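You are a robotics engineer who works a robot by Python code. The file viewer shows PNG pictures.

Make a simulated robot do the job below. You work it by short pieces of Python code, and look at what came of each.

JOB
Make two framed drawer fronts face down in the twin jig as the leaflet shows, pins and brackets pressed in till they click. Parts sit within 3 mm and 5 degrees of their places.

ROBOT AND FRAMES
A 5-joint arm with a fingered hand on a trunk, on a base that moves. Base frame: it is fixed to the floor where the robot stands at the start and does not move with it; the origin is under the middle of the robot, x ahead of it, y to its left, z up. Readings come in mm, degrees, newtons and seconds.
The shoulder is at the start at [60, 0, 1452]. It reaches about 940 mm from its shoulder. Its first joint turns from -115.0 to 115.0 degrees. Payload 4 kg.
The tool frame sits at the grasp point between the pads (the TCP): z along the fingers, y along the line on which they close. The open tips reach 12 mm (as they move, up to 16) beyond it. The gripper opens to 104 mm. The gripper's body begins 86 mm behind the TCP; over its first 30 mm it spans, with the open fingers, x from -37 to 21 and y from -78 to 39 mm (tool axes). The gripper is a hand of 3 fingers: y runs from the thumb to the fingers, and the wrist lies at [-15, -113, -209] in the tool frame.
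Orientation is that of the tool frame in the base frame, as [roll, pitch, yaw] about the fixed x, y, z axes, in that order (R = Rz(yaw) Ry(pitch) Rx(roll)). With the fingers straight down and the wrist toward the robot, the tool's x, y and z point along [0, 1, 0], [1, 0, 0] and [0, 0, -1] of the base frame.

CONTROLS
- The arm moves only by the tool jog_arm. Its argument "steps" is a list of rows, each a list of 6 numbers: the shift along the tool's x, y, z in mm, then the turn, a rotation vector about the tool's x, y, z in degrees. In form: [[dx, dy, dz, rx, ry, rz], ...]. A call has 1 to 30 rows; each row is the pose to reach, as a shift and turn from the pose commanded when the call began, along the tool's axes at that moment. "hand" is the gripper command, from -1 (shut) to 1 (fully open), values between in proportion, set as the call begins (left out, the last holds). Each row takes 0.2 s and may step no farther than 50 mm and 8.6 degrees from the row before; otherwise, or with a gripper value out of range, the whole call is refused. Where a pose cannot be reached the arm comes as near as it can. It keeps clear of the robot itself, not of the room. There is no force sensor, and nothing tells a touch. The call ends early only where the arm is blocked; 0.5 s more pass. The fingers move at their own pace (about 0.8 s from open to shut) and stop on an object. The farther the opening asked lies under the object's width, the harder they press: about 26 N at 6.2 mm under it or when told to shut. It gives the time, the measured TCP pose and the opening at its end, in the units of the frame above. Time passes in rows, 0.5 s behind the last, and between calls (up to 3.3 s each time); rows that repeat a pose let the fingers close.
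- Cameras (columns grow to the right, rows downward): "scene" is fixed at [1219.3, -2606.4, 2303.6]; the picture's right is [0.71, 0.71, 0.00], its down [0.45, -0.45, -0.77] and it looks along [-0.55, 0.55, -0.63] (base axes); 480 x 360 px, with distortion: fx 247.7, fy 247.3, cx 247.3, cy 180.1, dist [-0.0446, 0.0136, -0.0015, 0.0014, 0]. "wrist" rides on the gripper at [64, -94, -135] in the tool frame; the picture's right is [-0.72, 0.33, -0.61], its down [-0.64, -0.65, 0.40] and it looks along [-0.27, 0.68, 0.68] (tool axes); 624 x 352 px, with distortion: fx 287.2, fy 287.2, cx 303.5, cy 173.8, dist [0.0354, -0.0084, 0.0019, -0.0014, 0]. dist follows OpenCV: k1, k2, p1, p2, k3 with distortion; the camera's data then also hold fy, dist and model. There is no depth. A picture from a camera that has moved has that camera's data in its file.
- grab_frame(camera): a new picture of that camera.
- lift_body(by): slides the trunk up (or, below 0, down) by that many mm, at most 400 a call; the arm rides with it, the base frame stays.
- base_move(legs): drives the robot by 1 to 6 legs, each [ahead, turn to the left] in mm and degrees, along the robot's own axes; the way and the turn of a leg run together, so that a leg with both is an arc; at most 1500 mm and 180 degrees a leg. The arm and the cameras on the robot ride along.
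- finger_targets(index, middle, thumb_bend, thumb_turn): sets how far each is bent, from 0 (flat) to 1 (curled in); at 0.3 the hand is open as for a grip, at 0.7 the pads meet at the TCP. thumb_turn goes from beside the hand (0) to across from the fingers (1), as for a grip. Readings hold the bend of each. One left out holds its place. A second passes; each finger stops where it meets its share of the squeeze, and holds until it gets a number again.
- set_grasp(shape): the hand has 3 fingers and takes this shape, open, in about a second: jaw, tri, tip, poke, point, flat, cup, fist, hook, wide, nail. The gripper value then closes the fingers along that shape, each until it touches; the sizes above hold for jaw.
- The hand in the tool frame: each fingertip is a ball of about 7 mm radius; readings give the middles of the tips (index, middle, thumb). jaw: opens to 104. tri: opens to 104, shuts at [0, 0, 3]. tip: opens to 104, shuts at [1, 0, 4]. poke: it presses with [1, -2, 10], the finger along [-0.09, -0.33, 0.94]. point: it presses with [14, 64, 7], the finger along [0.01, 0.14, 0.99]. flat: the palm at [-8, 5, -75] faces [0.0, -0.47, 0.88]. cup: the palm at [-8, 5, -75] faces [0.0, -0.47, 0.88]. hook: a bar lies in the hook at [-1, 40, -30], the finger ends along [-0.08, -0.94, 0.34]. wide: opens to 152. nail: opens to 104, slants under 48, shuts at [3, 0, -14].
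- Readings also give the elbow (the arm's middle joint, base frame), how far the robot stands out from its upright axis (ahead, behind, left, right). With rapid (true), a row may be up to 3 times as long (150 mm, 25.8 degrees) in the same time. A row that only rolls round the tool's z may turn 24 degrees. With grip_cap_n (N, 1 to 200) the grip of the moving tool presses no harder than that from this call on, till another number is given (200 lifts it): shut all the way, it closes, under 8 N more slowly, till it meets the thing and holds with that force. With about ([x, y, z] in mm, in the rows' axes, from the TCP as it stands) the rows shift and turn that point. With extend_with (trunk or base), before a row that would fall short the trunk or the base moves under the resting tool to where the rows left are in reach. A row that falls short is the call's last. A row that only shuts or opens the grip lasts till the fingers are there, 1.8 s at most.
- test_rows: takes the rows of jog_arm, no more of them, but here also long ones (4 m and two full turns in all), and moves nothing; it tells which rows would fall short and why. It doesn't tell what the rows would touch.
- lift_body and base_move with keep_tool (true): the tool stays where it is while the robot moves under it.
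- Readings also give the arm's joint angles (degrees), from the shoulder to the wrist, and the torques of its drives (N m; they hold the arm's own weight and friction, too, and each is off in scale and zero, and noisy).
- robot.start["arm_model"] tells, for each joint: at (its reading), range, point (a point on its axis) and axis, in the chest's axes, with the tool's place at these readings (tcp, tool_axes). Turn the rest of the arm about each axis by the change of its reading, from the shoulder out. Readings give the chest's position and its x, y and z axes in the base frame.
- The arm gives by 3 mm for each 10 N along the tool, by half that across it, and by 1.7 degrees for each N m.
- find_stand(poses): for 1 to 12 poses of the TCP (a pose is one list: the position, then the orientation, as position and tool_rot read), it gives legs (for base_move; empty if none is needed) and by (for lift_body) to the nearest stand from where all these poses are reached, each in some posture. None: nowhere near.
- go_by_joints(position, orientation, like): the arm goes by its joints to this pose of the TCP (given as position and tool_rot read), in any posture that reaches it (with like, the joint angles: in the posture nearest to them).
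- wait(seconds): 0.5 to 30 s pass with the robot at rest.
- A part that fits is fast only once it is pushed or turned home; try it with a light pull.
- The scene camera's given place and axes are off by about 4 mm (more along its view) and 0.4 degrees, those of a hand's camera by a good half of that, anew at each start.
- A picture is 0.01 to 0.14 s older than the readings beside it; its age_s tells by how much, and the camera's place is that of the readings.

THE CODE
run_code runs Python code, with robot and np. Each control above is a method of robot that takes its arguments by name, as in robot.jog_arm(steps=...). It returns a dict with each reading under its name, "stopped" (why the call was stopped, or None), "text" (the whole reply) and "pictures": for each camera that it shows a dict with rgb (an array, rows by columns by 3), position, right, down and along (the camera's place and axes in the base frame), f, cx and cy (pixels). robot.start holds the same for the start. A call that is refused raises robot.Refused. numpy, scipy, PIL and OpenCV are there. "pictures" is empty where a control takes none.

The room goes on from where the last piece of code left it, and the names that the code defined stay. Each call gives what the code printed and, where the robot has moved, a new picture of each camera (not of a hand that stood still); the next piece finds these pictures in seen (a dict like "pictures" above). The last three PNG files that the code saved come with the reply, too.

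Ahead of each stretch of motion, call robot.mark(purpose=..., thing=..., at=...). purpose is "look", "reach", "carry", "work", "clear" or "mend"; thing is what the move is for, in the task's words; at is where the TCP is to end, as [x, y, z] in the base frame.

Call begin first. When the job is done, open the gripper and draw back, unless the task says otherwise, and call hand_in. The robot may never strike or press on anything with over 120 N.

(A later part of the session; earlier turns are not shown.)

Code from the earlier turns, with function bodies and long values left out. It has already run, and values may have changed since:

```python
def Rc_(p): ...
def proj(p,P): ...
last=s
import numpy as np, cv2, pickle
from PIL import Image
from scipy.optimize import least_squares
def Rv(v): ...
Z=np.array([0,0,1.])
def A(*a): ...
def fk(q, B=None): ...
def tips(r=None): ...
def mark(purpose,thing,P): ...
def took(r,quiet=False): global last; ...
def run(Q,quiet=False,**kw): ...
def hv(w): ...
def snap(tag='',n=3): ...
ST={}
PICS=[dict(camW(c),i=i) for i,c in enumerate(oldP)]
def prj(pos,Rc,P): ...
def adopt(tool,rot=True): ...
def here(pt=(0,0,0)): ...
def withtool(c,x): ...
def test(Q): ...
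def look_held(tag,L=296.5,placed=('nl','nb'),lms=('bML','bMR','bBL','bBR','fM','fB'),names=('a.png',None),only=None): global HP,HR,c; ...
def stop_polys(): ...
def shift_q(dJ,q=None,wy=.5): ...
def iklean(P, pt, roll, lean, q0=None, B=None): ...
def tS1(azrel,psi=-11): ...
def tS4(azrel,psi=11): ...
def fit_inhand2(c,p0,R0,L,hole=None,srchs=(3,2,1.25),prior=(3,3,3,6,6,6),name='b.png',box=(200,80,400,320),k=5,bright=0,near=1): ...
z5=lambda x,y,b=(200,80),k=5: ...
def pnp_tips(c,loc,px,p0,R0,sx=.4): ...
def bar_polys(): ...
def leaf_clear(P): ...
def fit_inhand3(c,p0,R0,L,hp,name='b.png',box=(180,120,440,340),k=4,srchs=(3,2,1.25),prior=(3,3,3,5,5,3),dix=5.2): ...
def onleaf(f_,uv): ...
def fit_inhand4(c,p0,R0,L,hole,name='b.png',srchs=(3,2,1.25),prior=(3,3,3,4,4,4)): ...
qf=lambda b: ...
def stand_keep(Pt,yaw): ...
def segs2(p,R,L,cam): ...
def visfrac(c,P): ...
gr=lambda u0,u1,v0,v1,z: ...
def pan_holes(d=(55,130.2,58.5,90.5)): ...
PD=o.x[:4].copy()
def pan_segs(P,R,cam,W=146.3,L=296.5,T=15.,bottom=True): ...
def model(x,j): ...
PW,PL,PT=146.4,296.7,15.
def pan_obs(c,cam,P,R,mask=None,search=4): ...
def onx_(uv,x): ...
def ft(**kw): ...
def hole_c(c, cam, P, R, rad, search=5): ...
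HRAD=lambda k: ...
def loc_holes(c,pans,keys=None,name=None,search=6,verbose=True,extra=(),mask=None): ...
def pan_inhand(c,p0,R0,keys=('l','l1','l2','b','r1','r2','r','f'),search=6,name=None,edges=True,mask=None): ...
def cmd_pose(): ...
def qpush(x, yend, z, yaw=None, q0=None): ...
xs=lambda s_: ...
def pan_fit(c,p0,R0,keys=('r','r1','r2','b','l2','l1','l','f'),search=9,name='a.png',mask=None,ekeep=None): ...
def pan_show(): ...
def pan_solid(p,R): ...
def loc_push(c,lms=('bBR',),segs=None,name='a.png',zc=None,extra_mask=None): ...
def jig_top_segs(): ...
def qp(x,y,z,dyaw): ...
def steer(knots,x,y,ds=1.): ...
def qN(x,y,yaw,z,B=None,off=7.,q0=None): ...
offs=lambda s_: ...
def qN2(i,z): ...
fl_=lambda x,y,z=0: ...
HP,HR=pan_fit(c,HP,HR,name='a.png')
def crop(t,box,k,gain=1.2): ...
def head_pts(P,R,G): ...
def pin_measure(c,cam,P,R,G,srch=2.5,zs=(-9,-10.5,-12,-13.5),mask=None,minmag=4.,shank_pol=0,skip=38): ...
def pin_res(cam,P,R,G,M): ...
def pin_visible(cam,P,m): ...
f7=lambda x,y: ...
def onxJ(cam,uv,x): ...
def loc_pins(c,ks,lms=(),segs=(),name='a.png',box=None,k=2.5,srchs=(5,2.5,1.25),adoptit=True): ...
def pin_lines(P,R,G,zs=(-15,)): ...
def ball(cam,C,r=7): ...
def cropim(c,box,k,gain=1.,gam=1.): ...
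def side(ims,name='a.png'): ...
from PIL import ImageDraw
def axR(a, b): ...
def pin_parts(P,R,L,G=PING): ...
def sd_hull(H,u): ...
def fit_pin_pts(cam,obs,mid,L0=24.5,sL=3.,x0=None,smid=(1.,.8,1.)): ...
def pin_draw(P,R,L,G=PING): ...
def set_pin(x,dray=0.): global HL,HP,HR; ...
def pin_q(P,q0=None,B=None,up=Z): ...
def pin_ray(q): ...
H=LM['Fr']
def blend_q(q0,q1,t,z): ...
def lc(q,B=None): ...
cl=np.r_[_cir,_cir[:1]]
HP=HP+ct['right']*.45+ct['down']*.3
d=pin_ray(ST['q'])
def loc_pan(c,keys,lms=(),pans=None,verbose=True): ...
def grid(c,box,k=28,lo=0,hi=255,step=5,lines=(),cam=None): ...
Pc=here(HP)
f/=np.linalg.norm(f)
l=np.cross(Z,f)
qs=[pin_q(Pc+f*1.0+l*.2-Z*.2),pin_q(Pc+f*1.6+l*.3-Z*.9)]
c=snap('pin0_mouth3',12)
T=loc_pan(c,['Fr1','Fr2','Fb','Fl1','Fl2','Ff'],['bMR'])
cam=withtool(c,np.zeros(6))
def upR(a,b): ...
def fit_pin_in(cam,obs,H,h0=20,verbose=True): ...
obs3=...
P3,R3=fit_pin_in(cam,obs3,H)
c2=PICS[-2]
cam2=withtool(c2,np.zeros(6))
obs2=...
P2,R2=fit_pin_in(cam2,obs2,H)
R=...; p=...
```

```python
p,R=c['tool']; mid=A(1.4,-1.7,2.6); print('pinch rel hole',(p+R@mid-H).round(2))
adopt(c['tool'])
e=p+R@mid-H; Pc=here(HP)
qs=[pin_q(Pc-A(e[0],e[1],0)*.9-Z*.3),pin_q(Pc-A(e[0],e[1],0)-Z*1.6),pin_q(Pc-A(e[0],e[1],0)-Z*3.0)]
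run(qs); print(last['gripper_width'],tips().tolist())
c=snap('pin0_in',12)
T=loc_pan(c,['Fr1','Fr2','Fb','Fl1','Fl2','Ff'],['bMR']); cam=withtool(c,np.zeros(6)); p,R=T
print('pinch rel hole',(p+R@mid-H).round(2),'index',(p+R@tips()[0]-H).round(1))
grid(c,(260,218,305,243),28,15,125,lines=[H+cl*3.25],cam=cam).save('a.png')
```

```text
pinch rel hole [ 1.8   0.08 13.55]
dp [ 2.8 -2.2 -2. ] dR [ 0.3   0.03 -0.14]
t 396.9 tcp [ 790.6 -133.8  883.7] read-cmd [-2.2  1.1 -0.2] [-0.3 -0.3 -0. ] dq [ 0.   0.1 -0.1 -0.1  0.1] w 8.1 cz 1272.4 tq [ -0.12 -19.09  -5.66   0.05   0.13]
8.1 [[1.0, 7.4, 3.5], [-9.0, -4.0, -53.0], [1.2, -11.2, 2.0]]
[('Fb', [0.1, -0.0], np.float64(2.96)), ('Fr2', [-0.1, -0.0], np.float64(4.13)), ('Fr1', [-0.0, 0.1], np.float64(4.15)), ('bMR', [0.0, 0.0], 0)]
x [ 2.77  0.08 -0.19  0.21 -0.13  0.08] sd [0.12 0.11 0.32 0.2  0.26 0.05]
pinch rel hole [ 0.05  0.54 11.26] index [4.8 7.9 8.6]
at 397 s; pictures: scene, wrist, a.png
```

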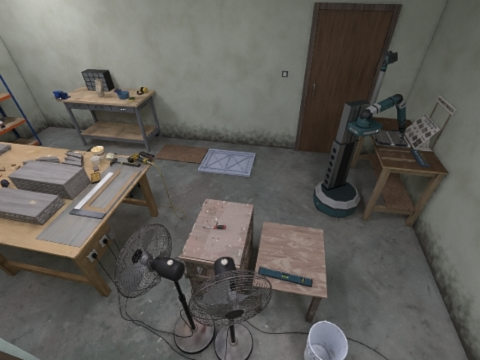

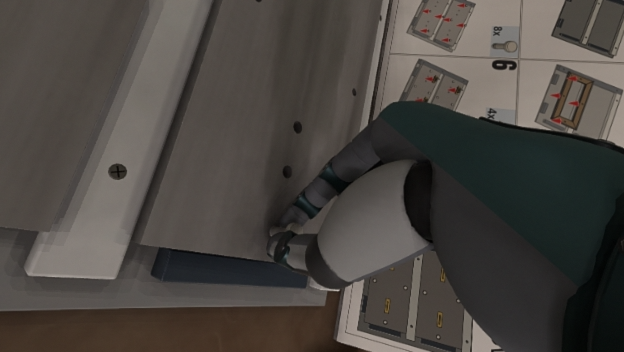

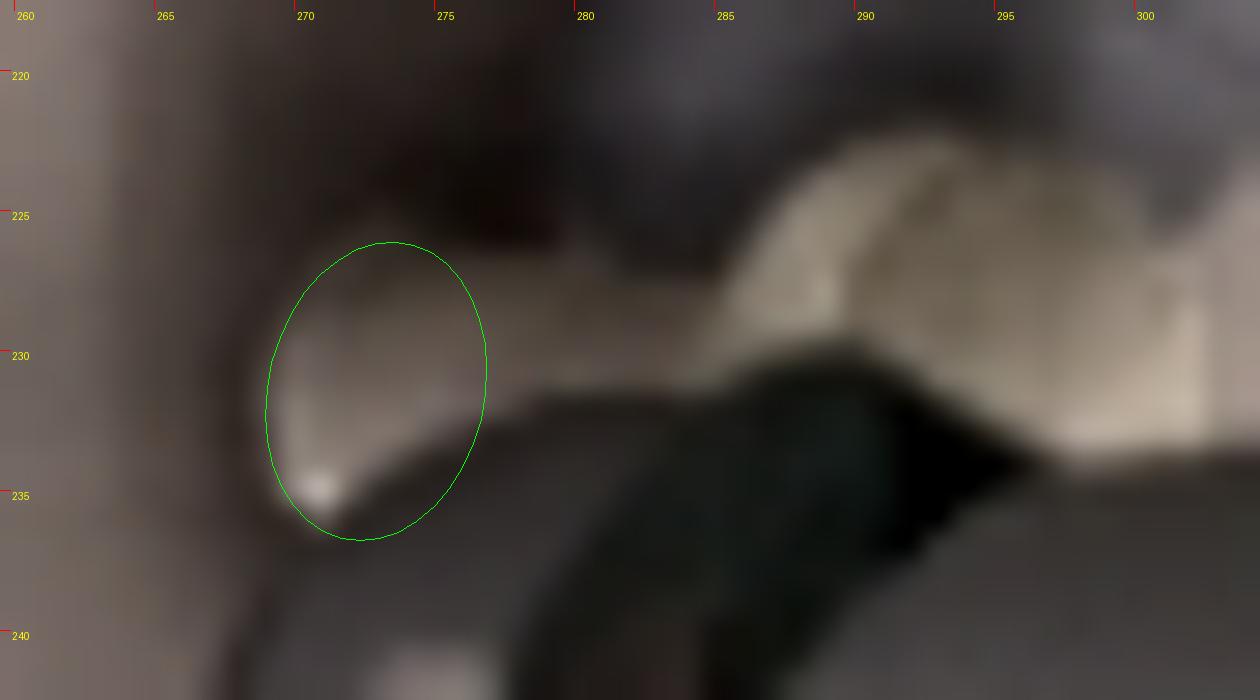

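```python
adopt(T)
Pm=here(mid); Pm=A(H[0],H[1],Pm[2])
mark('clear','pin',Pm+Z*4)
def roll_lean(q): R=fk(q)[1]; return np.degrees(np.arcsin(-R[2,1])),np.degrees(np.arcsin(-R[2,0]))
r0,l0=roll_lean(ST['q']); print(r0,l0)
qs=[ST['q'].copy(),iklean(Pm+Z*.8,mid,r0-3,l0),iklean(Pm+Z*2.5,A(1,-1.2,3),r0-8,l0),iklean(Pm+Z*5,A(.5,-.7,3.5),0,l0)]
run(qs,hand=hv(21),grip_cap_n=200); print(last['gripper_width'],tips().tolist())
c=snap('pin0_rel',8)
T=loc_pan(c,['Fr1','Fr2','Fb','Fl1','Fl2','Ff'],['bMR']); cam=withtool(c,np.zeros(6)); p,R=T
grid(c,(245,205,315,255),18,10,150,lines=[H+cl*3.25],cam=cam).save('a.png')
```

```text
dp [ 2.9 -1.6 -1.3] dR [ 0.31 -0.32 -0.06]
12.465280044139352 20.08055813540442
t 398.8 tcp [ 789.1 -136.4  888.7] read-cmd [-2.1 -0.7 -1.9] [-0.5  0.5  0.1] dq [ 0.1  0.2 -0.2  0.1 -0.1] w 20.7 cz 1272.3 tq [  0.07 -19.31  -6.86  -0.36   0.04]
20.7 [[-0.1, 19.0, 4.7], [-8.9, -3.6, -47.6], [-0.3, -17.5, 3.6]]
[('Fb', [0.1, -0.0], np.float64(2.94)), ('Fr2', [-0.0, 0.0], np.float64(4.13)), ('Fr1', [-0.0, 0.0], np.float64(4.11)), ('bMR', [0.0, -0.0], 0)]
x [ 1.81  0.5  -0.31  0.17 -0.09  0.04] sd [0.17 0.13 0.34 0.19 0.26 0.05]
at 399 s; pictures: scene, wrist, a.png
```

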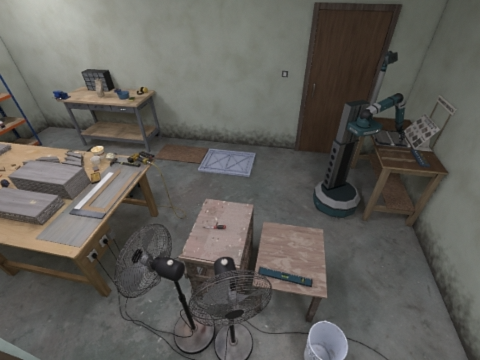

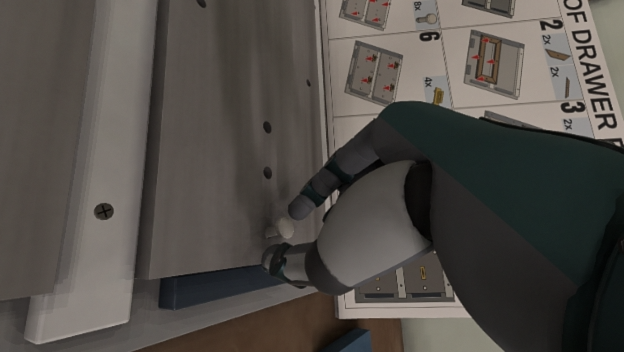

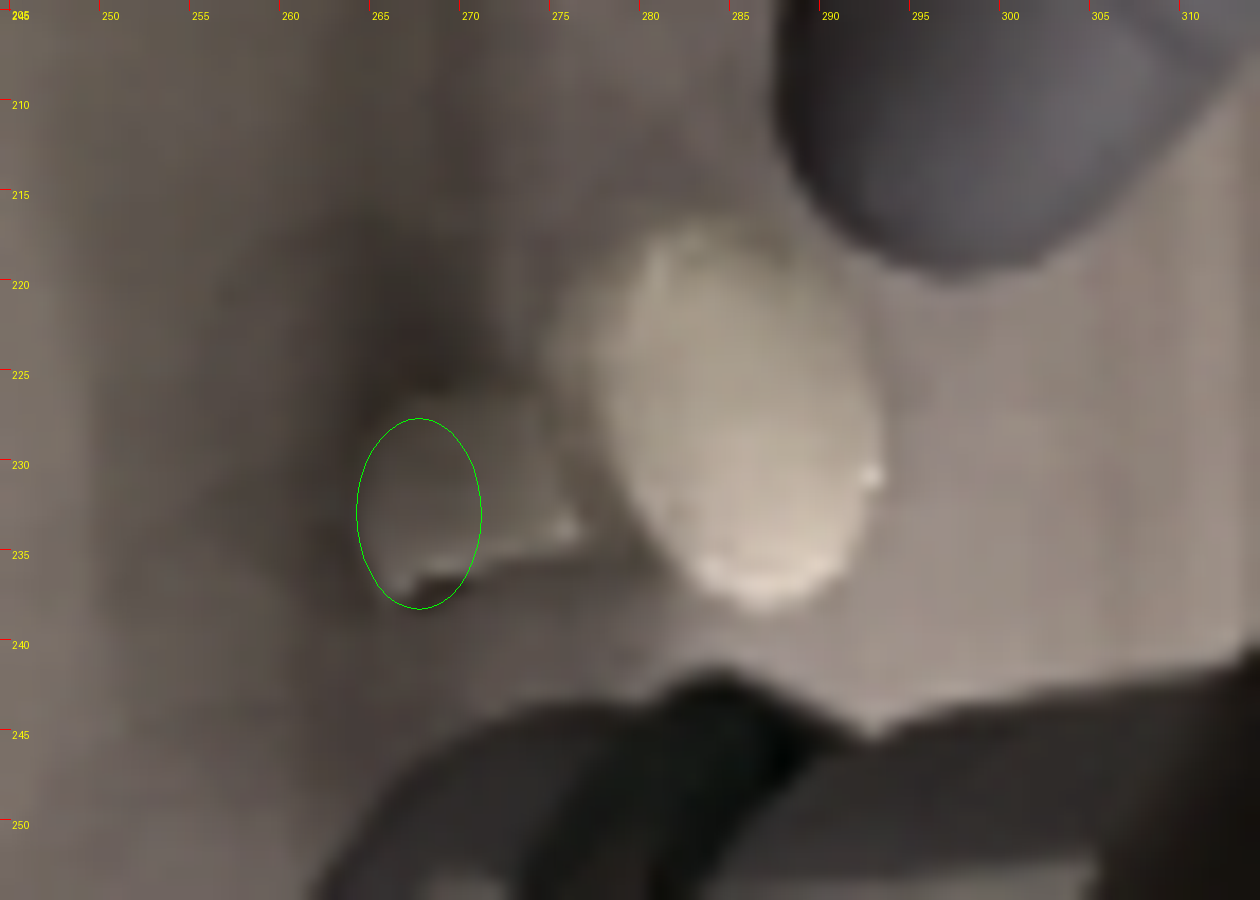

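```python
obs={'h':[(275,222),(277.3,218.6),(282,216.5),(287,217.5),(291.5,222),(293.3,227),(293.4,232),(291.3,236.4),(287.5,238.3),(283,237),(279.3,233.8),(276,229)],'t':[(277.6,225),(278.8,230.5),(278.5,220.5)],'s':[(271,236.2),(275,235.3),(270,226.5),(273,226)]}
P4,R4=fit_pin_in(cam,obs,H,15); print(P4-H)
grid(c,(245,205,315,255),18,10,150,lines=[H+cl*3.25]+pin_draw(P4,R4,23),cam=cam).save('a.png')
print(PT,PD)
```

```text
head top above hole 16.3 lean u -3.5 v 10.3 [0.   0.25] sd [0.4 1.4 1.1] rms 1.73
[-0.97  3.18 16.03]
15.0 [ 55.17 130.34  59.07  91.11]
at 399 s; pictures: a.png
```

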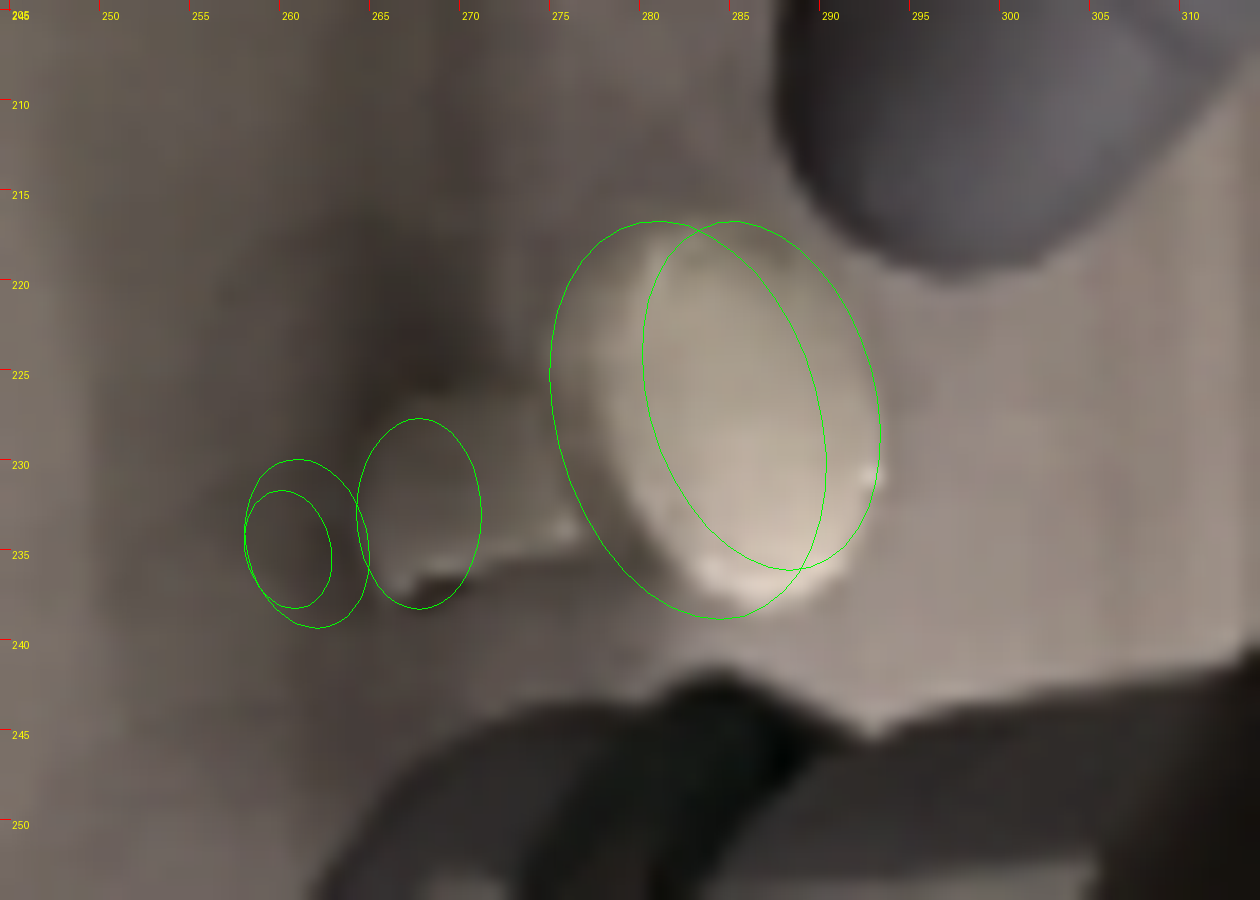

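```python
adopt(T)
VM=A(.5,-.5,3.6)
e=A(*(P4-H)[:2],0)
mark('work','pin',H+Z*8)
def vq(P,lean=12,q0=None): return iklean(P,VM,0,lean,q0)
run([vq(H+e*.5+Z*23,18),vq(H+e+Z*30,15)])
qs=[vq(H+e+Z*29,13),vq(H+e+Z*25.5),vq(H+e*.6+Z*23.3),vq(H+e*.1+Z*21.5),vq(H+Z*18),vq(H+Z*13.5)]
run(qs,hand=-1); print(last['gripper_width'],tips().tolist())
c=snap('pin0_push',8)
T=loc_pan(c,['Fr1','Fr2','Fb','Fl1','Fl2','Ff'],['bMR']); cam=withtool(c,np.zeros(6)); p,R=T
print('V rel hole',(p+R@VM-H).round(1))
grid(c,(245,205,315,255),18,5,130,lines=[H+cl*3.25],cam=cam).save('a.png')
```

```text
dp [ 2.6 -2.2 -2.2] dR [ 0.08 -0.03  0.07]
t 399.6 tcp [ 788.4 -132.5  904.3] read-cmd [-1.9  0.4 -0.2] [-0.2 -0.1 -0.1] dq [ 0.1  0.1 -0.1 -0.3 -0.1] w 19.2 cz 1272.3 tq [  0.   -19.93  -7.15  -0.35   0.07]
t 401.3 tcp [ 790.3 -134.1  889.2] read-cmd [-1.3  2.1  1.2] [-0.  -0.1 -0.2] dq [ 0.   0.  -0.2  0.  -0.2] w 0.0 cz 1272.3 tq [ -0.29 -15.8   -4.53   0.3    0.12]
0.0 [[1.4, 2.8, 4.0], [-9.4, -4.4, -53.7], [-2.4, -3.9, 1.3]]
[('Fb', [0.2, 0.1], np.float64(3.06)), ('Ff', [-0.3, -0.1], np.float64(3.18)), ('Fr2', [0.0, 0.1], np.float64(4.15)), ('Fr1', [-0.1, 0.2], np.float64(4.17)), ('bMR', [0.2, -0.1], 0)]
x [ 1.79 -0.72  0.39  0.04 -0.05  0.19] sd [0.12 0.08 0.3  0.15 0.13 0.05]
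V rel hole [ 0.8  0.6 16.3]
at 401 s; pictures: scene, wrist, a.png
```

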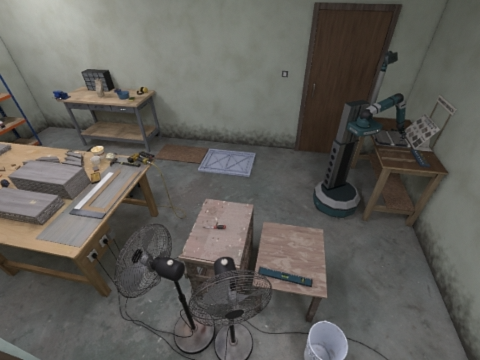

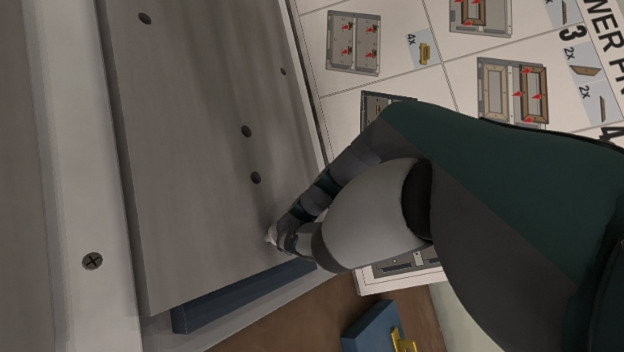

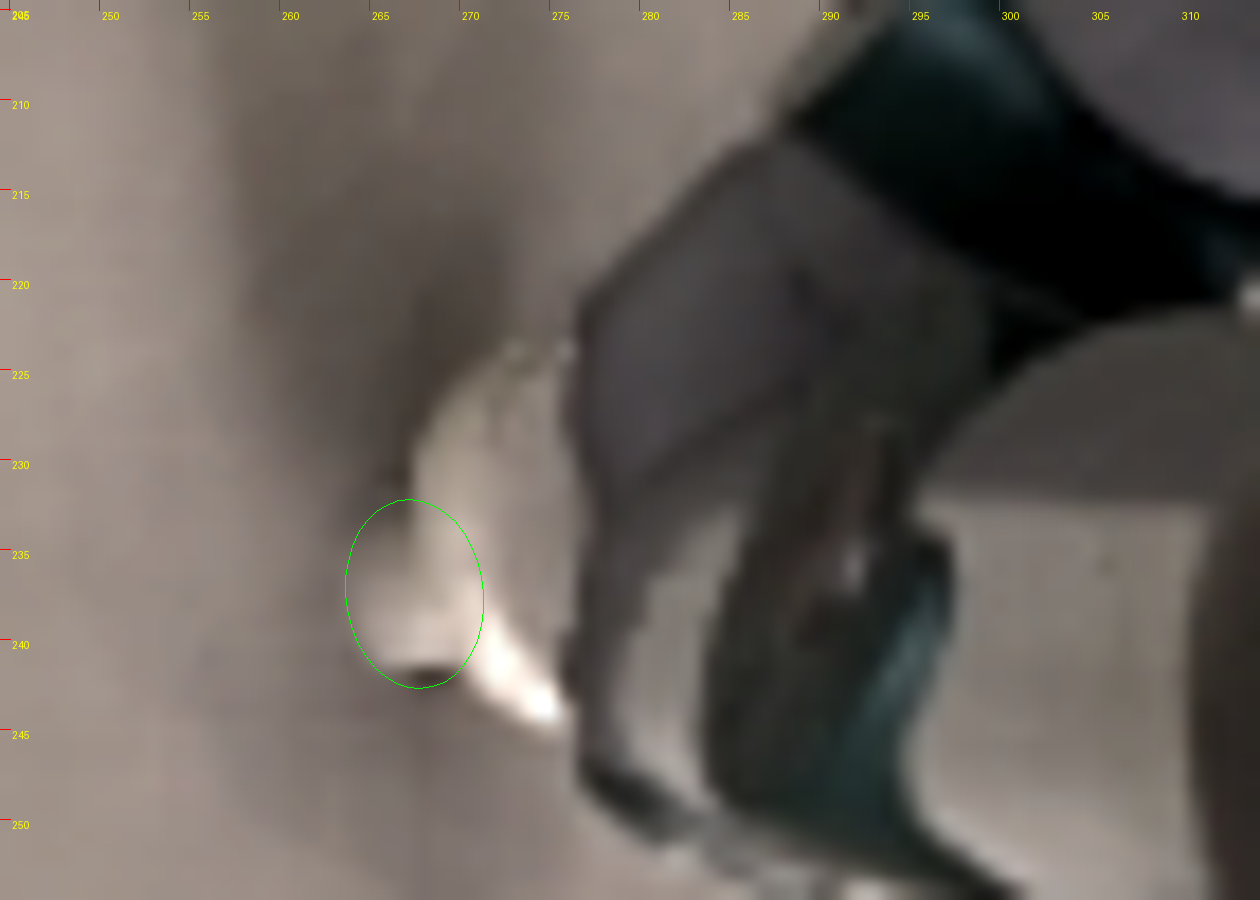

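```python
obs={'h':[(267.4,231),(268.9,226.7),(272.5,223.4),(270.2,241.6),(274.5,245.2),(267.6,235)],'t':[(271,232),(271.6,227)],'s':[(268,241.6)]}
P5,R5=fit_pin_in(cam,obs,H,9); print(P5-H)
grid(c,(245,205,315,255),18,5,180,lines=[H+cl*3.25]+pin_draw(P5,R5,23)[:2],cam=cam).save('a.png')
def Jac(q):
    p0=fk(q)[0]; return np.array([(fk(q+np.eye(5)[i]*.01)[0]-p0)/np.radians(.01)/1000 for i in range(5)])
print(Jac(ST['q']).round(2))
```

```text
head top above hole 9.2 lean u 8.9 v 3.8 [-0.02  0.46] sd [1.1 5.7 1.4] rms 0.67
[1.4  1.06 9.04]
[[ 0.27 -0.53  0.  ]
 [-0.34 -0.17 -0.6 ]
 [-0.47 -0.23 -0.29]
 [-0.19 -0.09 -0.12]
 [-0.02  0.04  0.  ]]
at 401 s; pictures: a.png
```

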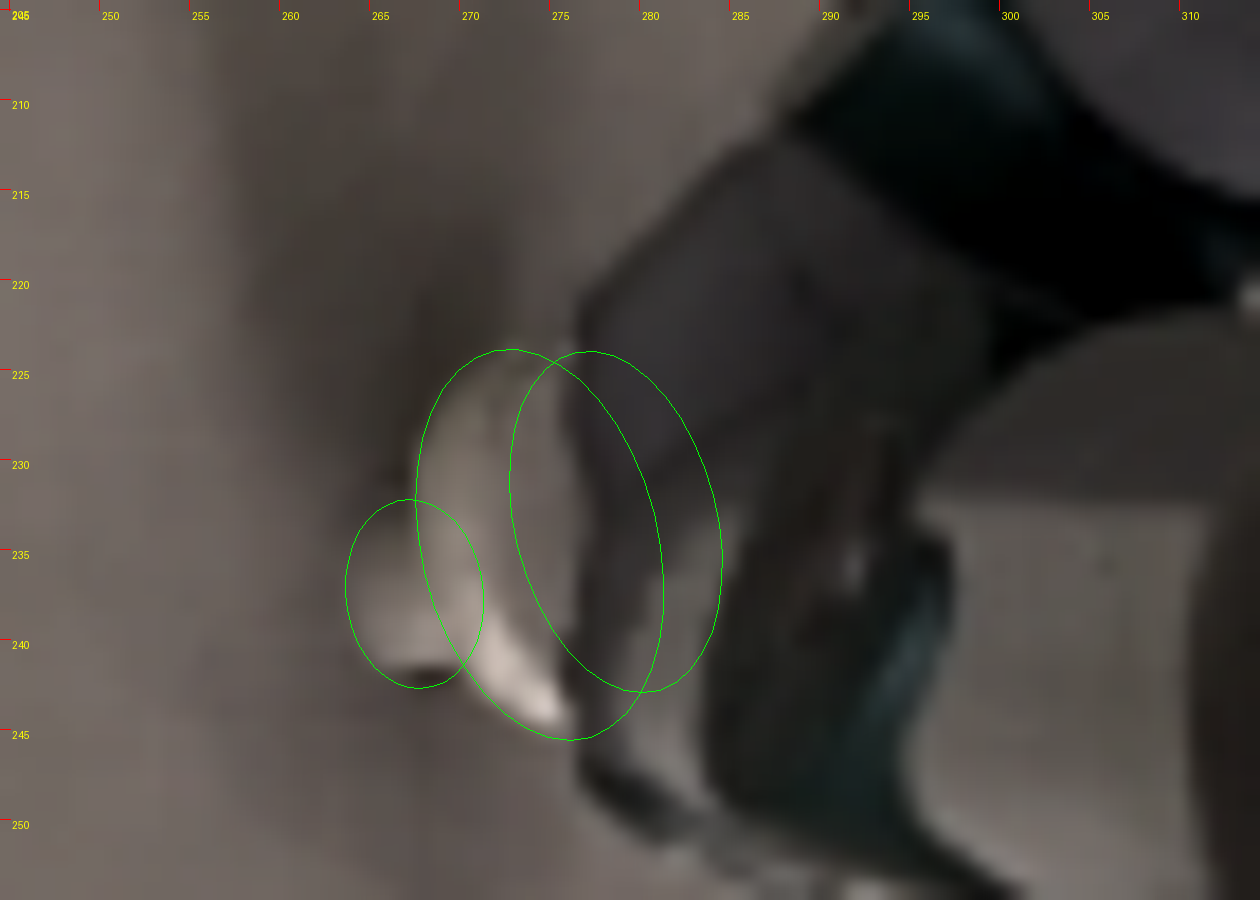

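```python
def zlag():
    return last_p()[2]-fk(ST['q'])[0][2]
o=A(-.8,-.8,0)
run([vq(H+o*.7+Z*12),vq(H+o+Z*9.5),vq(H+o+Z*7.5)]); print(last['gripper_width'],tips().tolist())
c=snap('pin0_push2',8)
T=loc_pan(c,['Fr1','Fr2','Fb','Fl1','Fl2','Ff'],['bMR']); cam=withtool(c,np.zeros(6)); p,R=T
print('V rel hole',(p+R@VM-H).round(1))
grid(c,(245,205,315,255),18,5,160,lines=[H+cl*3.25]+pin_draw(H+Z*3.3,np.eye(3),23)[:2],cam=cam).save('a.png')
```

```text
t 402.4 tcp [ 791.1 -135.6  887.4] read-cmd [0.3 1.4 5.4] [-0.  -0.3 -0. ] dq [-0.  -0.3 -0.3  0.1 -0.2] w 0.0 cz 1272.5 tq [  0.12 -11.89  -1.57   1.29   0.02]
0.0 [[1.4, 2.2, 4.5], [-8.9, -3.1, -58.4], [-4.7, -3.7, 1.3]]
[('Fb', [0.2, 0.0], np.float64(3.01)), ('Ff', [-0.2, -0.1], np.float64(3.21)), ('Fr2', [-0.0, 0.2], np.float64(4.18)), ('Fr1', [-0.1, 0.1], np.float64(4.14)), ('bMR', [0.1, -0.1], 0)]
x [ 1.05  0.05 -0.47  0.11 -0.14  0.09] sd [0.11 0.08 0.29 0.14 0.12 0.05]
V rel hole [ 1.5  0.8 13.5]
at 402 s; pictures: scene, wrist, a.png
```

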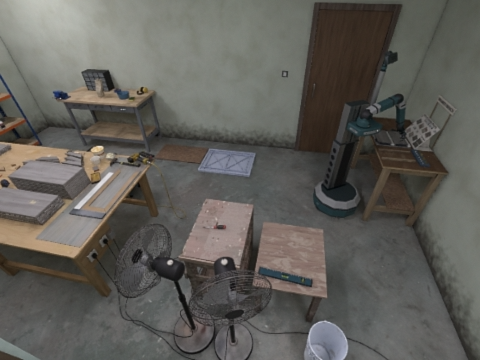

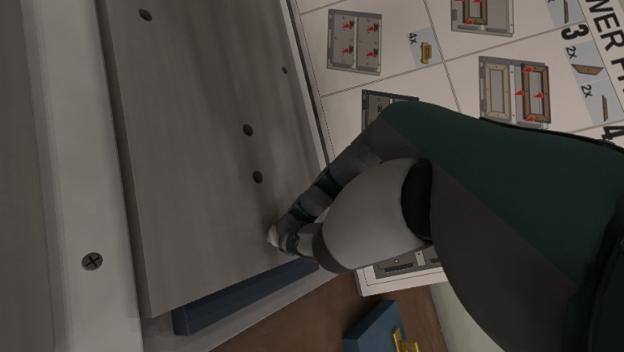

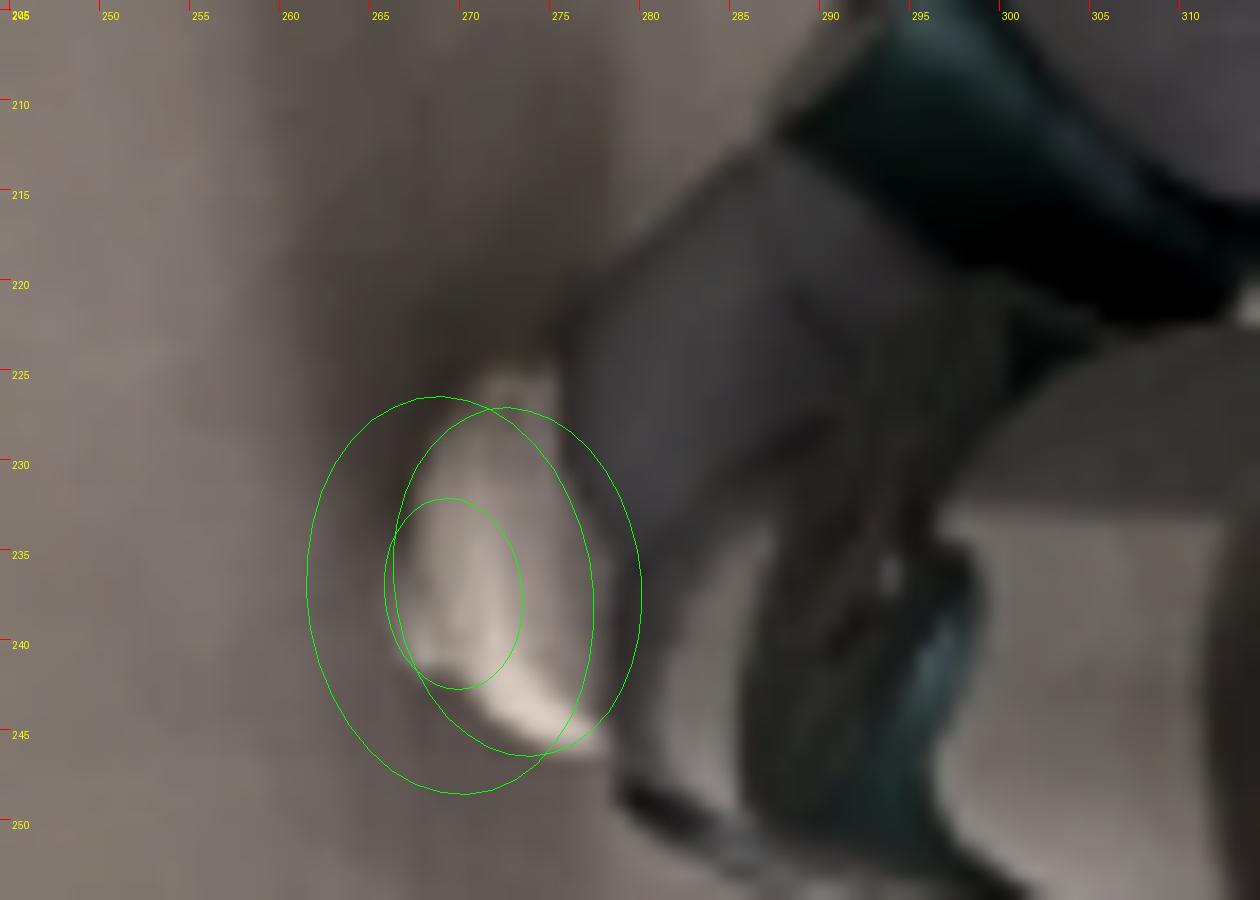

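```python
run([vq(H+o+Z*6.5,8),vq(H+o+Z*4.5,4),vq(H+o+Z*2.5,1)]); print(last['gripper_width'],tips().tolist())
c=snap('pin0_push3',8)
T=loc_pan(c,['Fr1','Fr2','Fb','Fl1','Fl2','Ff'],['bMR']); cam=withtool(c,np.zeros(6)); p,R=T
print('V rel hole',(p+R@VM-H).round(1))
grid(c,(245,205,315,255),18,5,160,lines=[H+cl*3.25]+pin_draw(H+Z*3.3,np.eye(3),23)[:2],cam=cam).save('a.png')
```

```text
t 403.3 tcp [ 790.7 -135.3  882.3] read-cmd [-0.4  2.4  5.3] [ 0.1 -0.4 -0.2] dq [ 0.1 -0.3 -0.2  0.1 -0.1] w 0.0 cz 1272.4 tq [ -0.76 -10.9   -1.7    1.28   0.1 ]
0.0 [[1.4, 2.2, 4.5], [-8.9, -3.1, -58.4], [-5.2, -2.8, 1.3]]
[('Fb', [0.2, 0.1], np.float64(3.09)), ('Ff', [-0.3, -0.0], np.float64(3.25)), ('Fr2', [0.1, 0.1], np.float64(4.2)), ('Fr1', [0.0, 0.1], np.float64(4.21)), ('bMR', [0.1, -0.2], 0)]
x [ 1.88 -0.89 -0.55  0.04 -0.11  0.1 ] sd [0.09 0.07 0.29 0.15 0.12 0.05]
V rel hole [ 1.6 -0.2  8.4]
at 403 s; pictures: scene, wrist, a.png
```

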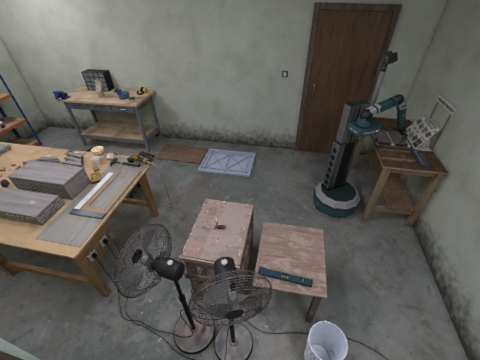

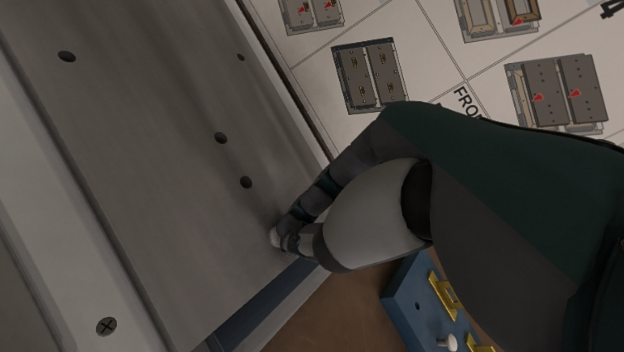

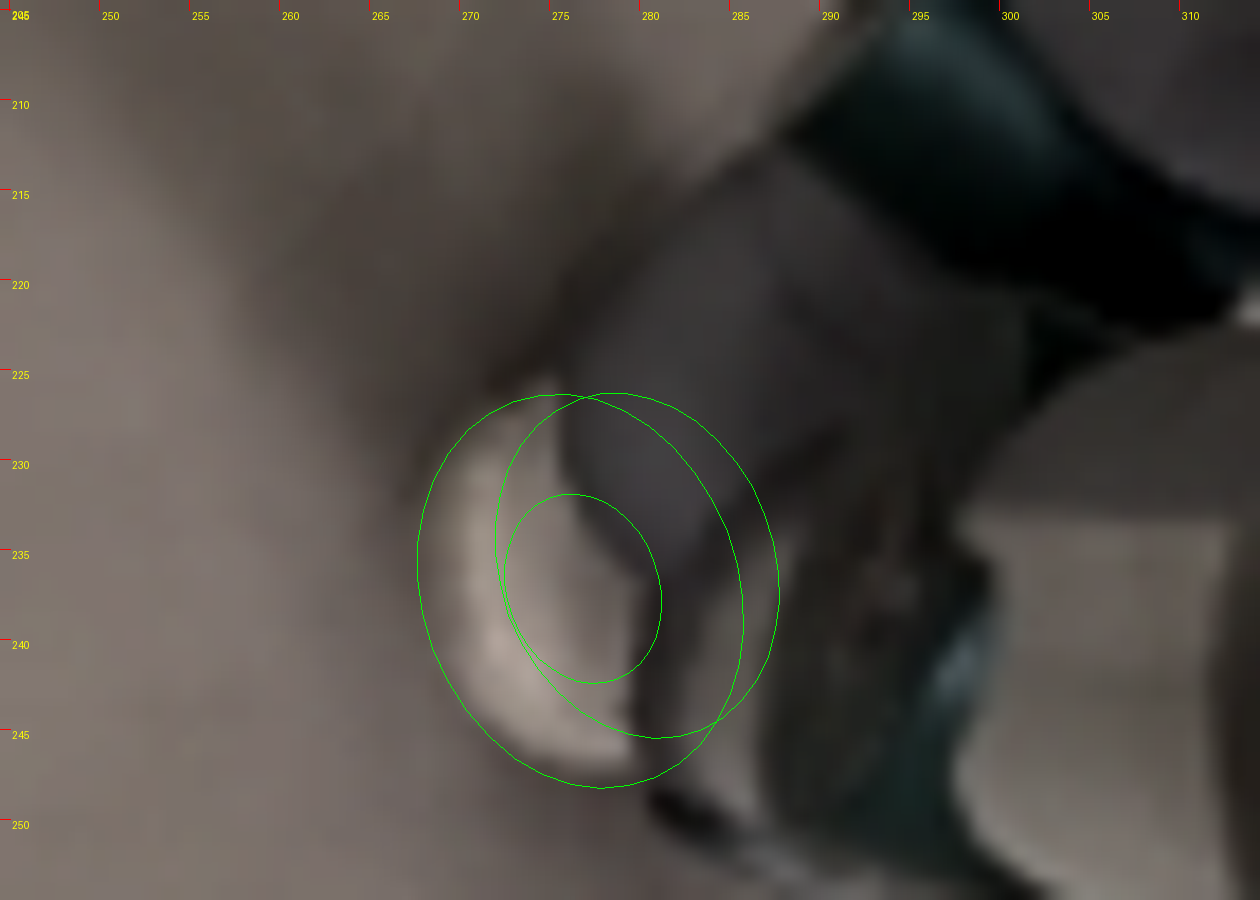

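```python
run([vq(H+o+Z*0,0),vq(H+o-Z*2.5,0)]); print(last['gripper_width'],tips().tolist())
c=snap('pin0_push4',8)
T=loc_pan(c,['Fr1','Fr2','Fb','Fl1','Fl2','Ff'],['bMR']); cam=withtool(c,np.zeros(6)); p,R=T
print('V rel hole',(p+R@VM-H).round(1))
grid(c,(245,205,315,255),18,5,160,lines=[H+cl*3.25]+pin_draw(H+Z*3.3,np.eye(3),23)[:2],cam=cam).save('a.png')
```

```text
t 403.9 tcp [ 791.  -135.5  881.9] read-cmd [-0.2  2.3  9.9] [ 0.3 -0.8 -0.2] dq [ 0.1 -0.8  0.3 -0.2 -0. ] w 0.0 cz 1272.2 tq [-0.89 -5.43  1.49  2.31 -0.1 ]
0.0 [[2.5, 1.8, 3.3], [-8.9, -3.1, -58.4], [-5.2, -3.9, 2.2]]
[('Fb', [0.1, 0.1], np.float64(3.14)), ('Ff', [-0.4, -0.0], np.float64(3.25)), ('Fr2', [0.1, 0.1], np.float64(4.23)), ('Fr1', [0.1, 0.2], np.float64(4.22)), ('bMR', [0.0, -0.2], 0)]
x [ 1.78 -0.6  -0.7   0.01 -0.1   0.03] sd [0.09 0.08 0.3  0.15 0.12 0.05]
V rel hole [ 1.8 -0.2  8.1]
at 404 s; pictures: scene, wrist, a.png
```

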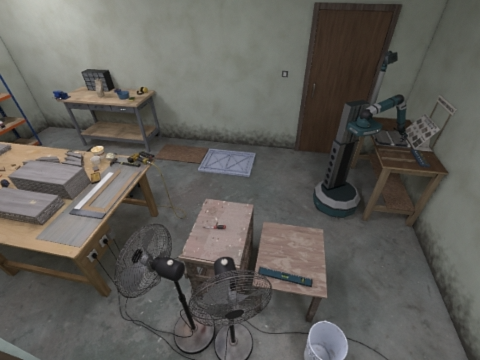

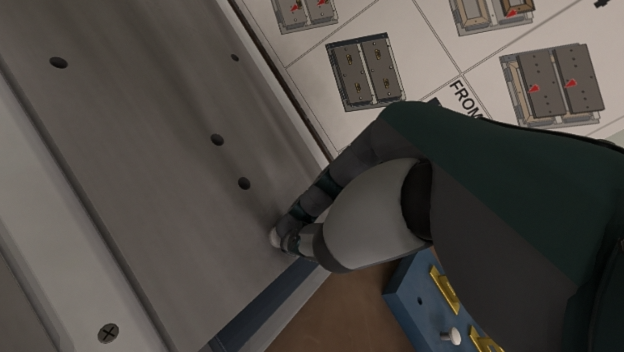

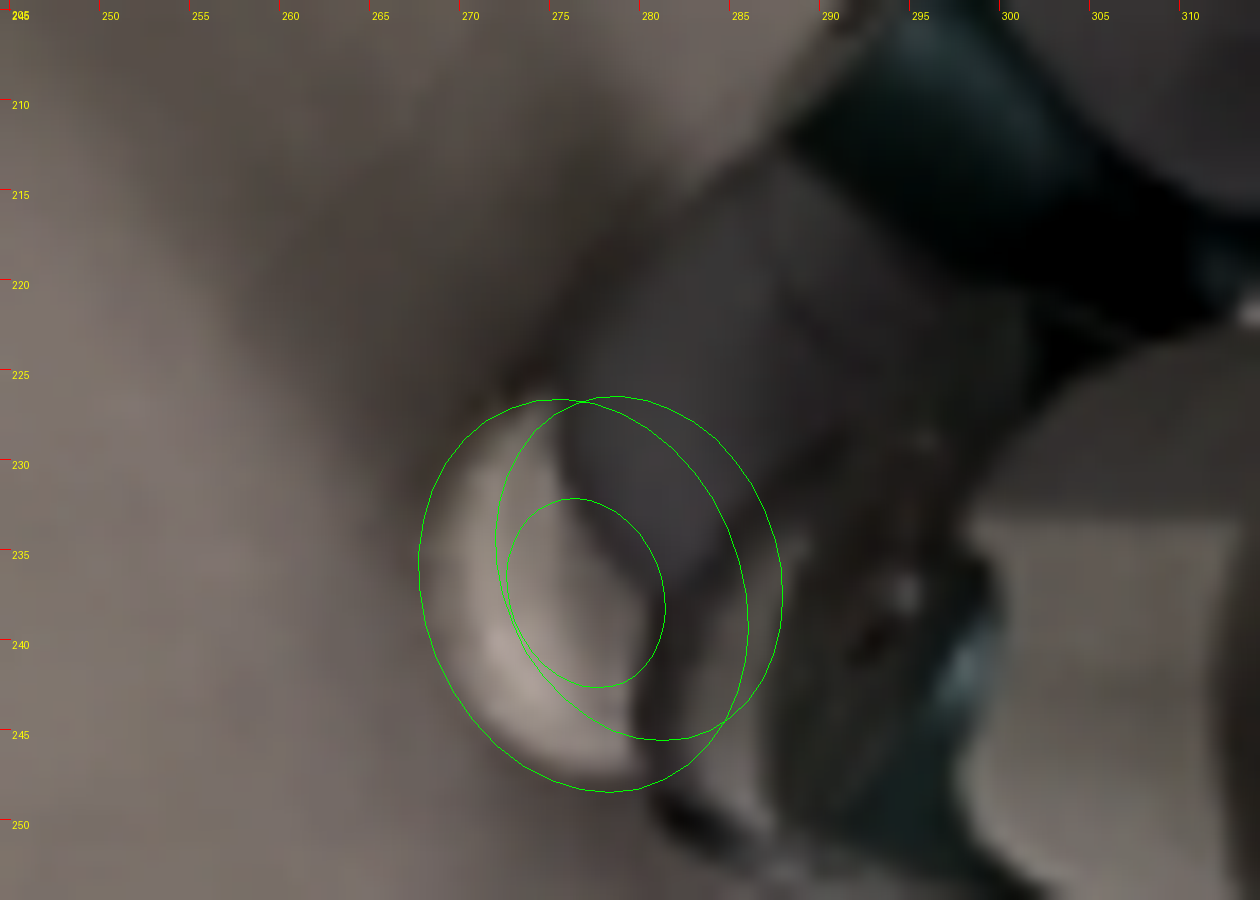

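```python
run([vq(H+Z*6,0),vq(H+Z*13,0)])
run([vq(H+Z*14,0)],hand=hv(21)); print(last['gripper_width'],tips().tolist())
c=snap('pin0_home',8)
T=loc_pan(c,['Fr1','Fr2','Fb','Fl1','Fl2','Ff'],['bMR']); cam=withtool(c,np.zeros(6)); p,R=T
print('V rel hole',(p+R@VM-H).round(1))
grid(c,(245,205,315,255),18,5,190,lines=pin_draw(H+Z*3.3,np.eye(3),23)[:2],cam=cam).save('a.png')
grid(c,(255,215,300,255),22,40,190).save('b.png')
```

```text
t 404.8 tcp [ 790.4 -136.2  887.2] read-cmd [-1.6  0.8 -0.3] [ 0.1 -0.2 -0.3] dq [ 0.   0.3 -0.2 -0.4 -0. ] w 0.0 cz 1271.5 tq [ -0.24 -19.72  -6.99  -0.37   0.1 ]
t 405.8 tcp [ 790.2 -135.7  887.9] read-cmd [-1.8  1.3 -0.6] [ 0.  -0.1 -0.3] dq [ 0.   0.3 -0.3 -0.2 -0. ] w 19.7 cz 1271.6 tq [  0.13 -19.71  -6.97  -0.44   0.07]
19.7 [[-0.4, 17.3, 4.0], [-8.5, -5.1, -46.9], [0.0, -18.3, 2.6]]
[('Fb', [0.1, 0.0], np.float64(3.02)), ('Ff', [-0.2, 0.0], np.float64(3.26)), ('Fr2', [0.0, 0.1], np.float64(4.2)), ('Fr1', [0.1, 0.1], np.float64(4.2)), ('bMR', [0.0, -0.1], 0)]
x [ 1.3  -0.05 -0.48  0.01 -0.19  0.1 ] sd [0.09 0.08 0.29 0.15 0.12 0.05]
V rel hole [ 0.5  0.7 13.9]
at 406 s; pictures: scene, wrist, a.png, b.png
```

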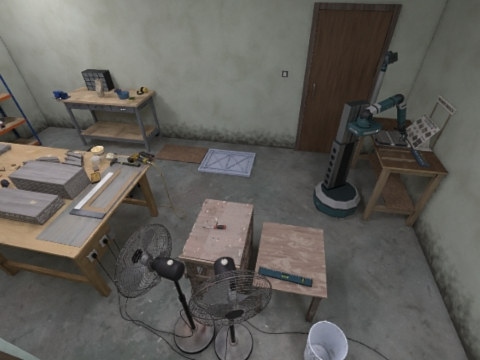

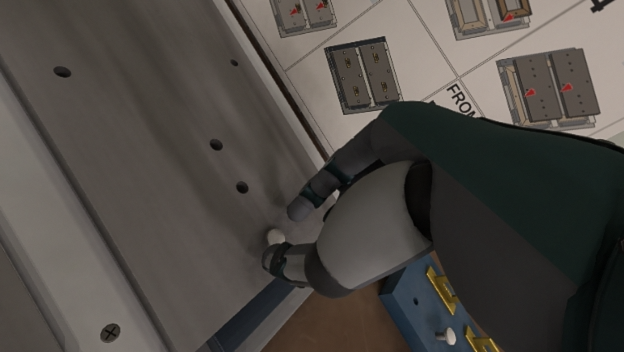

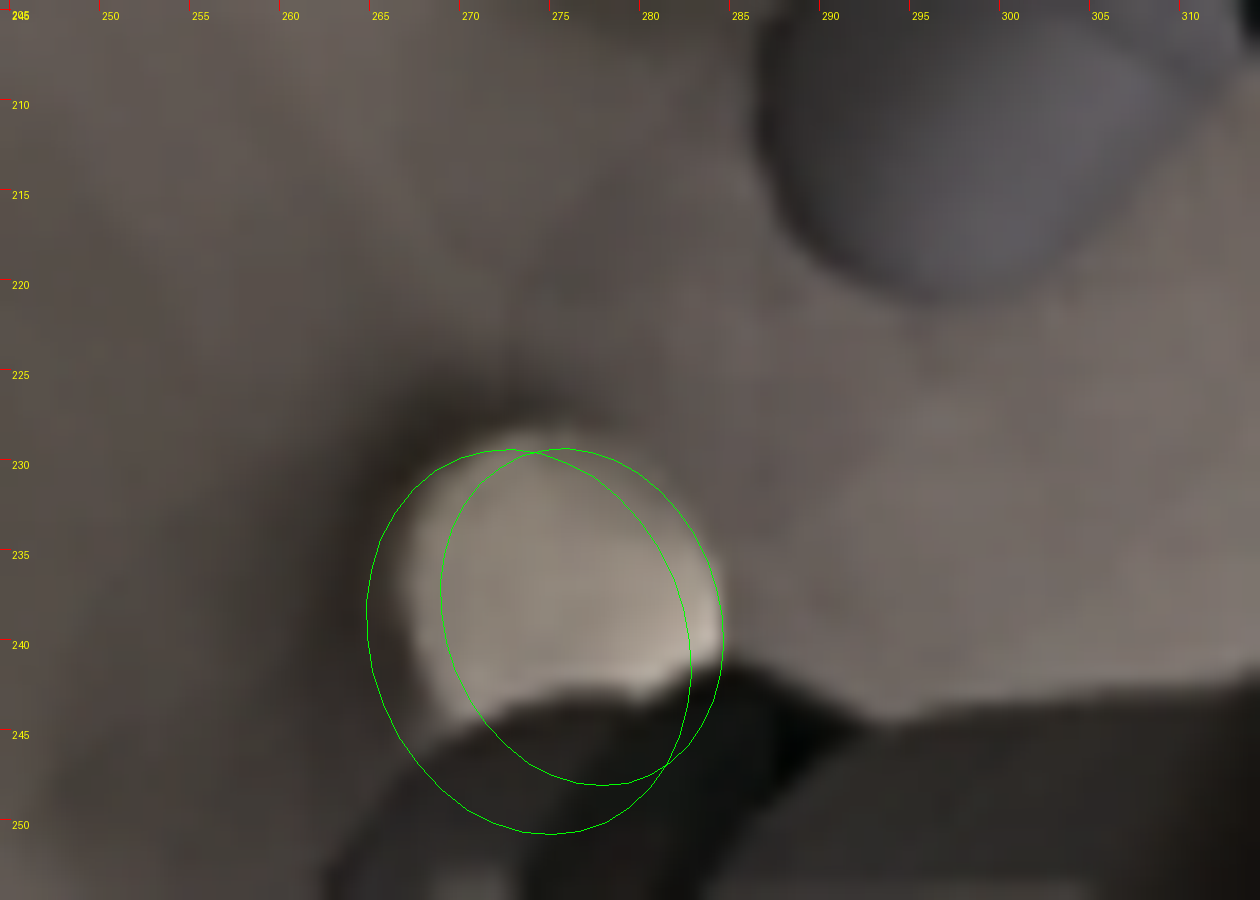

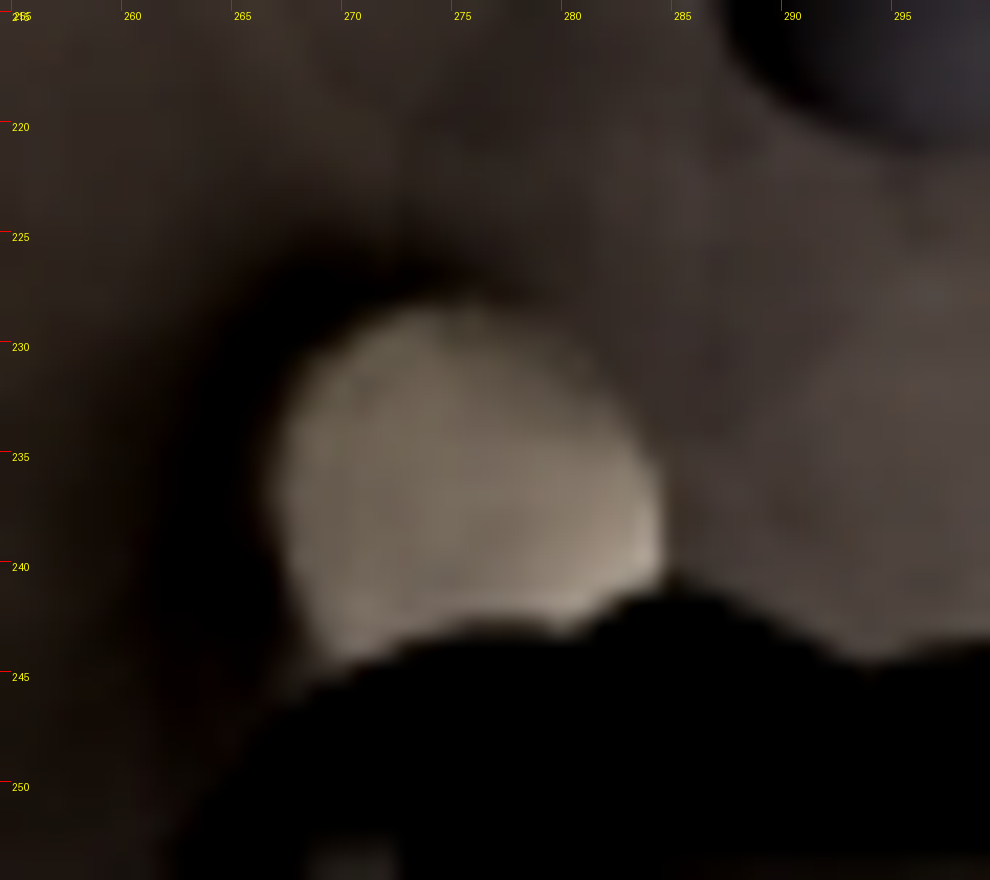

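```python
adopt(T)
run([vq(H+Z*10,0),vq(H+Z*7.0,0)])
took(robot.jog_arm(steps=[[0,0,0,0,0,0]],hand=-1,grip_cap_n=5)); print(last['gripper_width'],tips().tolist())
c=snap('pin0_pinch',4)
run([vq(H+Z*9.5,0),vq(H+Z*12,0)]); print(last['gripper_width'],tips().tolist())
c2=snap('pin0_pull',8)
T=loc_pan(c2,['Fr1','Fr2','Fb','Fl1','Fl2','Ff'],['bMR']); cam=withtool(c2,np.zeros(6)); p,R=T
print('V rel hole',(p+R@VM-H).round(1))
side([grid(c,(255,205,315,255),11,5,160),grid(c2,(255,205,315,255),11,5,160,lines=pin_draw(H+Z*3.3,np.eye(3),23)[:2],cam=cam)])
```

```text
dp [ 3.1 -1.6 -2.3] dR [ 0.15 -0.41 -0.09]
t 406.5 tcp [ 790.8 -136.6  882.9] read-cmd [-1.1  0.4  1.4] [-0.1  0.3  0.1] dq [ 0.1  0.2 -0.1 -0.2 -0.1] w 20.8 cz 1271.7 tq [ -0.31 -17.91  -5.02  -0.08   0.06]
t 408.0 tcp [ 790.9 -136.7  882.6] read-cmd [-1.1  0.2  1.1] [-0.1  0.3  0.1] dq [ 0.1  0.1 -0.2 -0.1 -0.1] w 0.0 cz 1271.6 tq [  0.08 -16.73  -4.03   0.54  -0.05]
0.0 [[0.9, 5.7, 4.5], [-8.4, -3.1, -48.6], [-0.2, -6.3, 2.0]]
t 408.8 tcp [ 788.8 -136.7  886.3] read-cmd [-3.1  0.3 -0.2] [-0.2  0.4 -0. ] dq [-0.   0.3 -0.2 -0.2 -0.1] w 0.0 cz 1271.5 tq [ -0.02 -20.76  -7.24  -0.33   0.05]
0.0 [[0.6, 5.4, 4.3], [-7.7, -3.8, -55.9], [0.1, -6.3, 2.8]]
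[('Fb', [0.1, 0.0], np.float64(3.03)), ('Ff', [-0.2, 0.0], np.float64(3.26)), ('Fr2', [0.0, 0.1], np.float64(4.23)), ('Fr1', [0.1, 0.0], np.float64(4.18)), ('bMR', [0.0, -0.1], 0)]
x [ 1.46 -0.66 -0.8  -0.07 -0.17  0.11] sd [0.09 0.08 0.29 0.15 0.12 0.05]
V rel hole [-1.  -0.2 11.7]
at 409 s; pictures: scene, wrist, a.png
```

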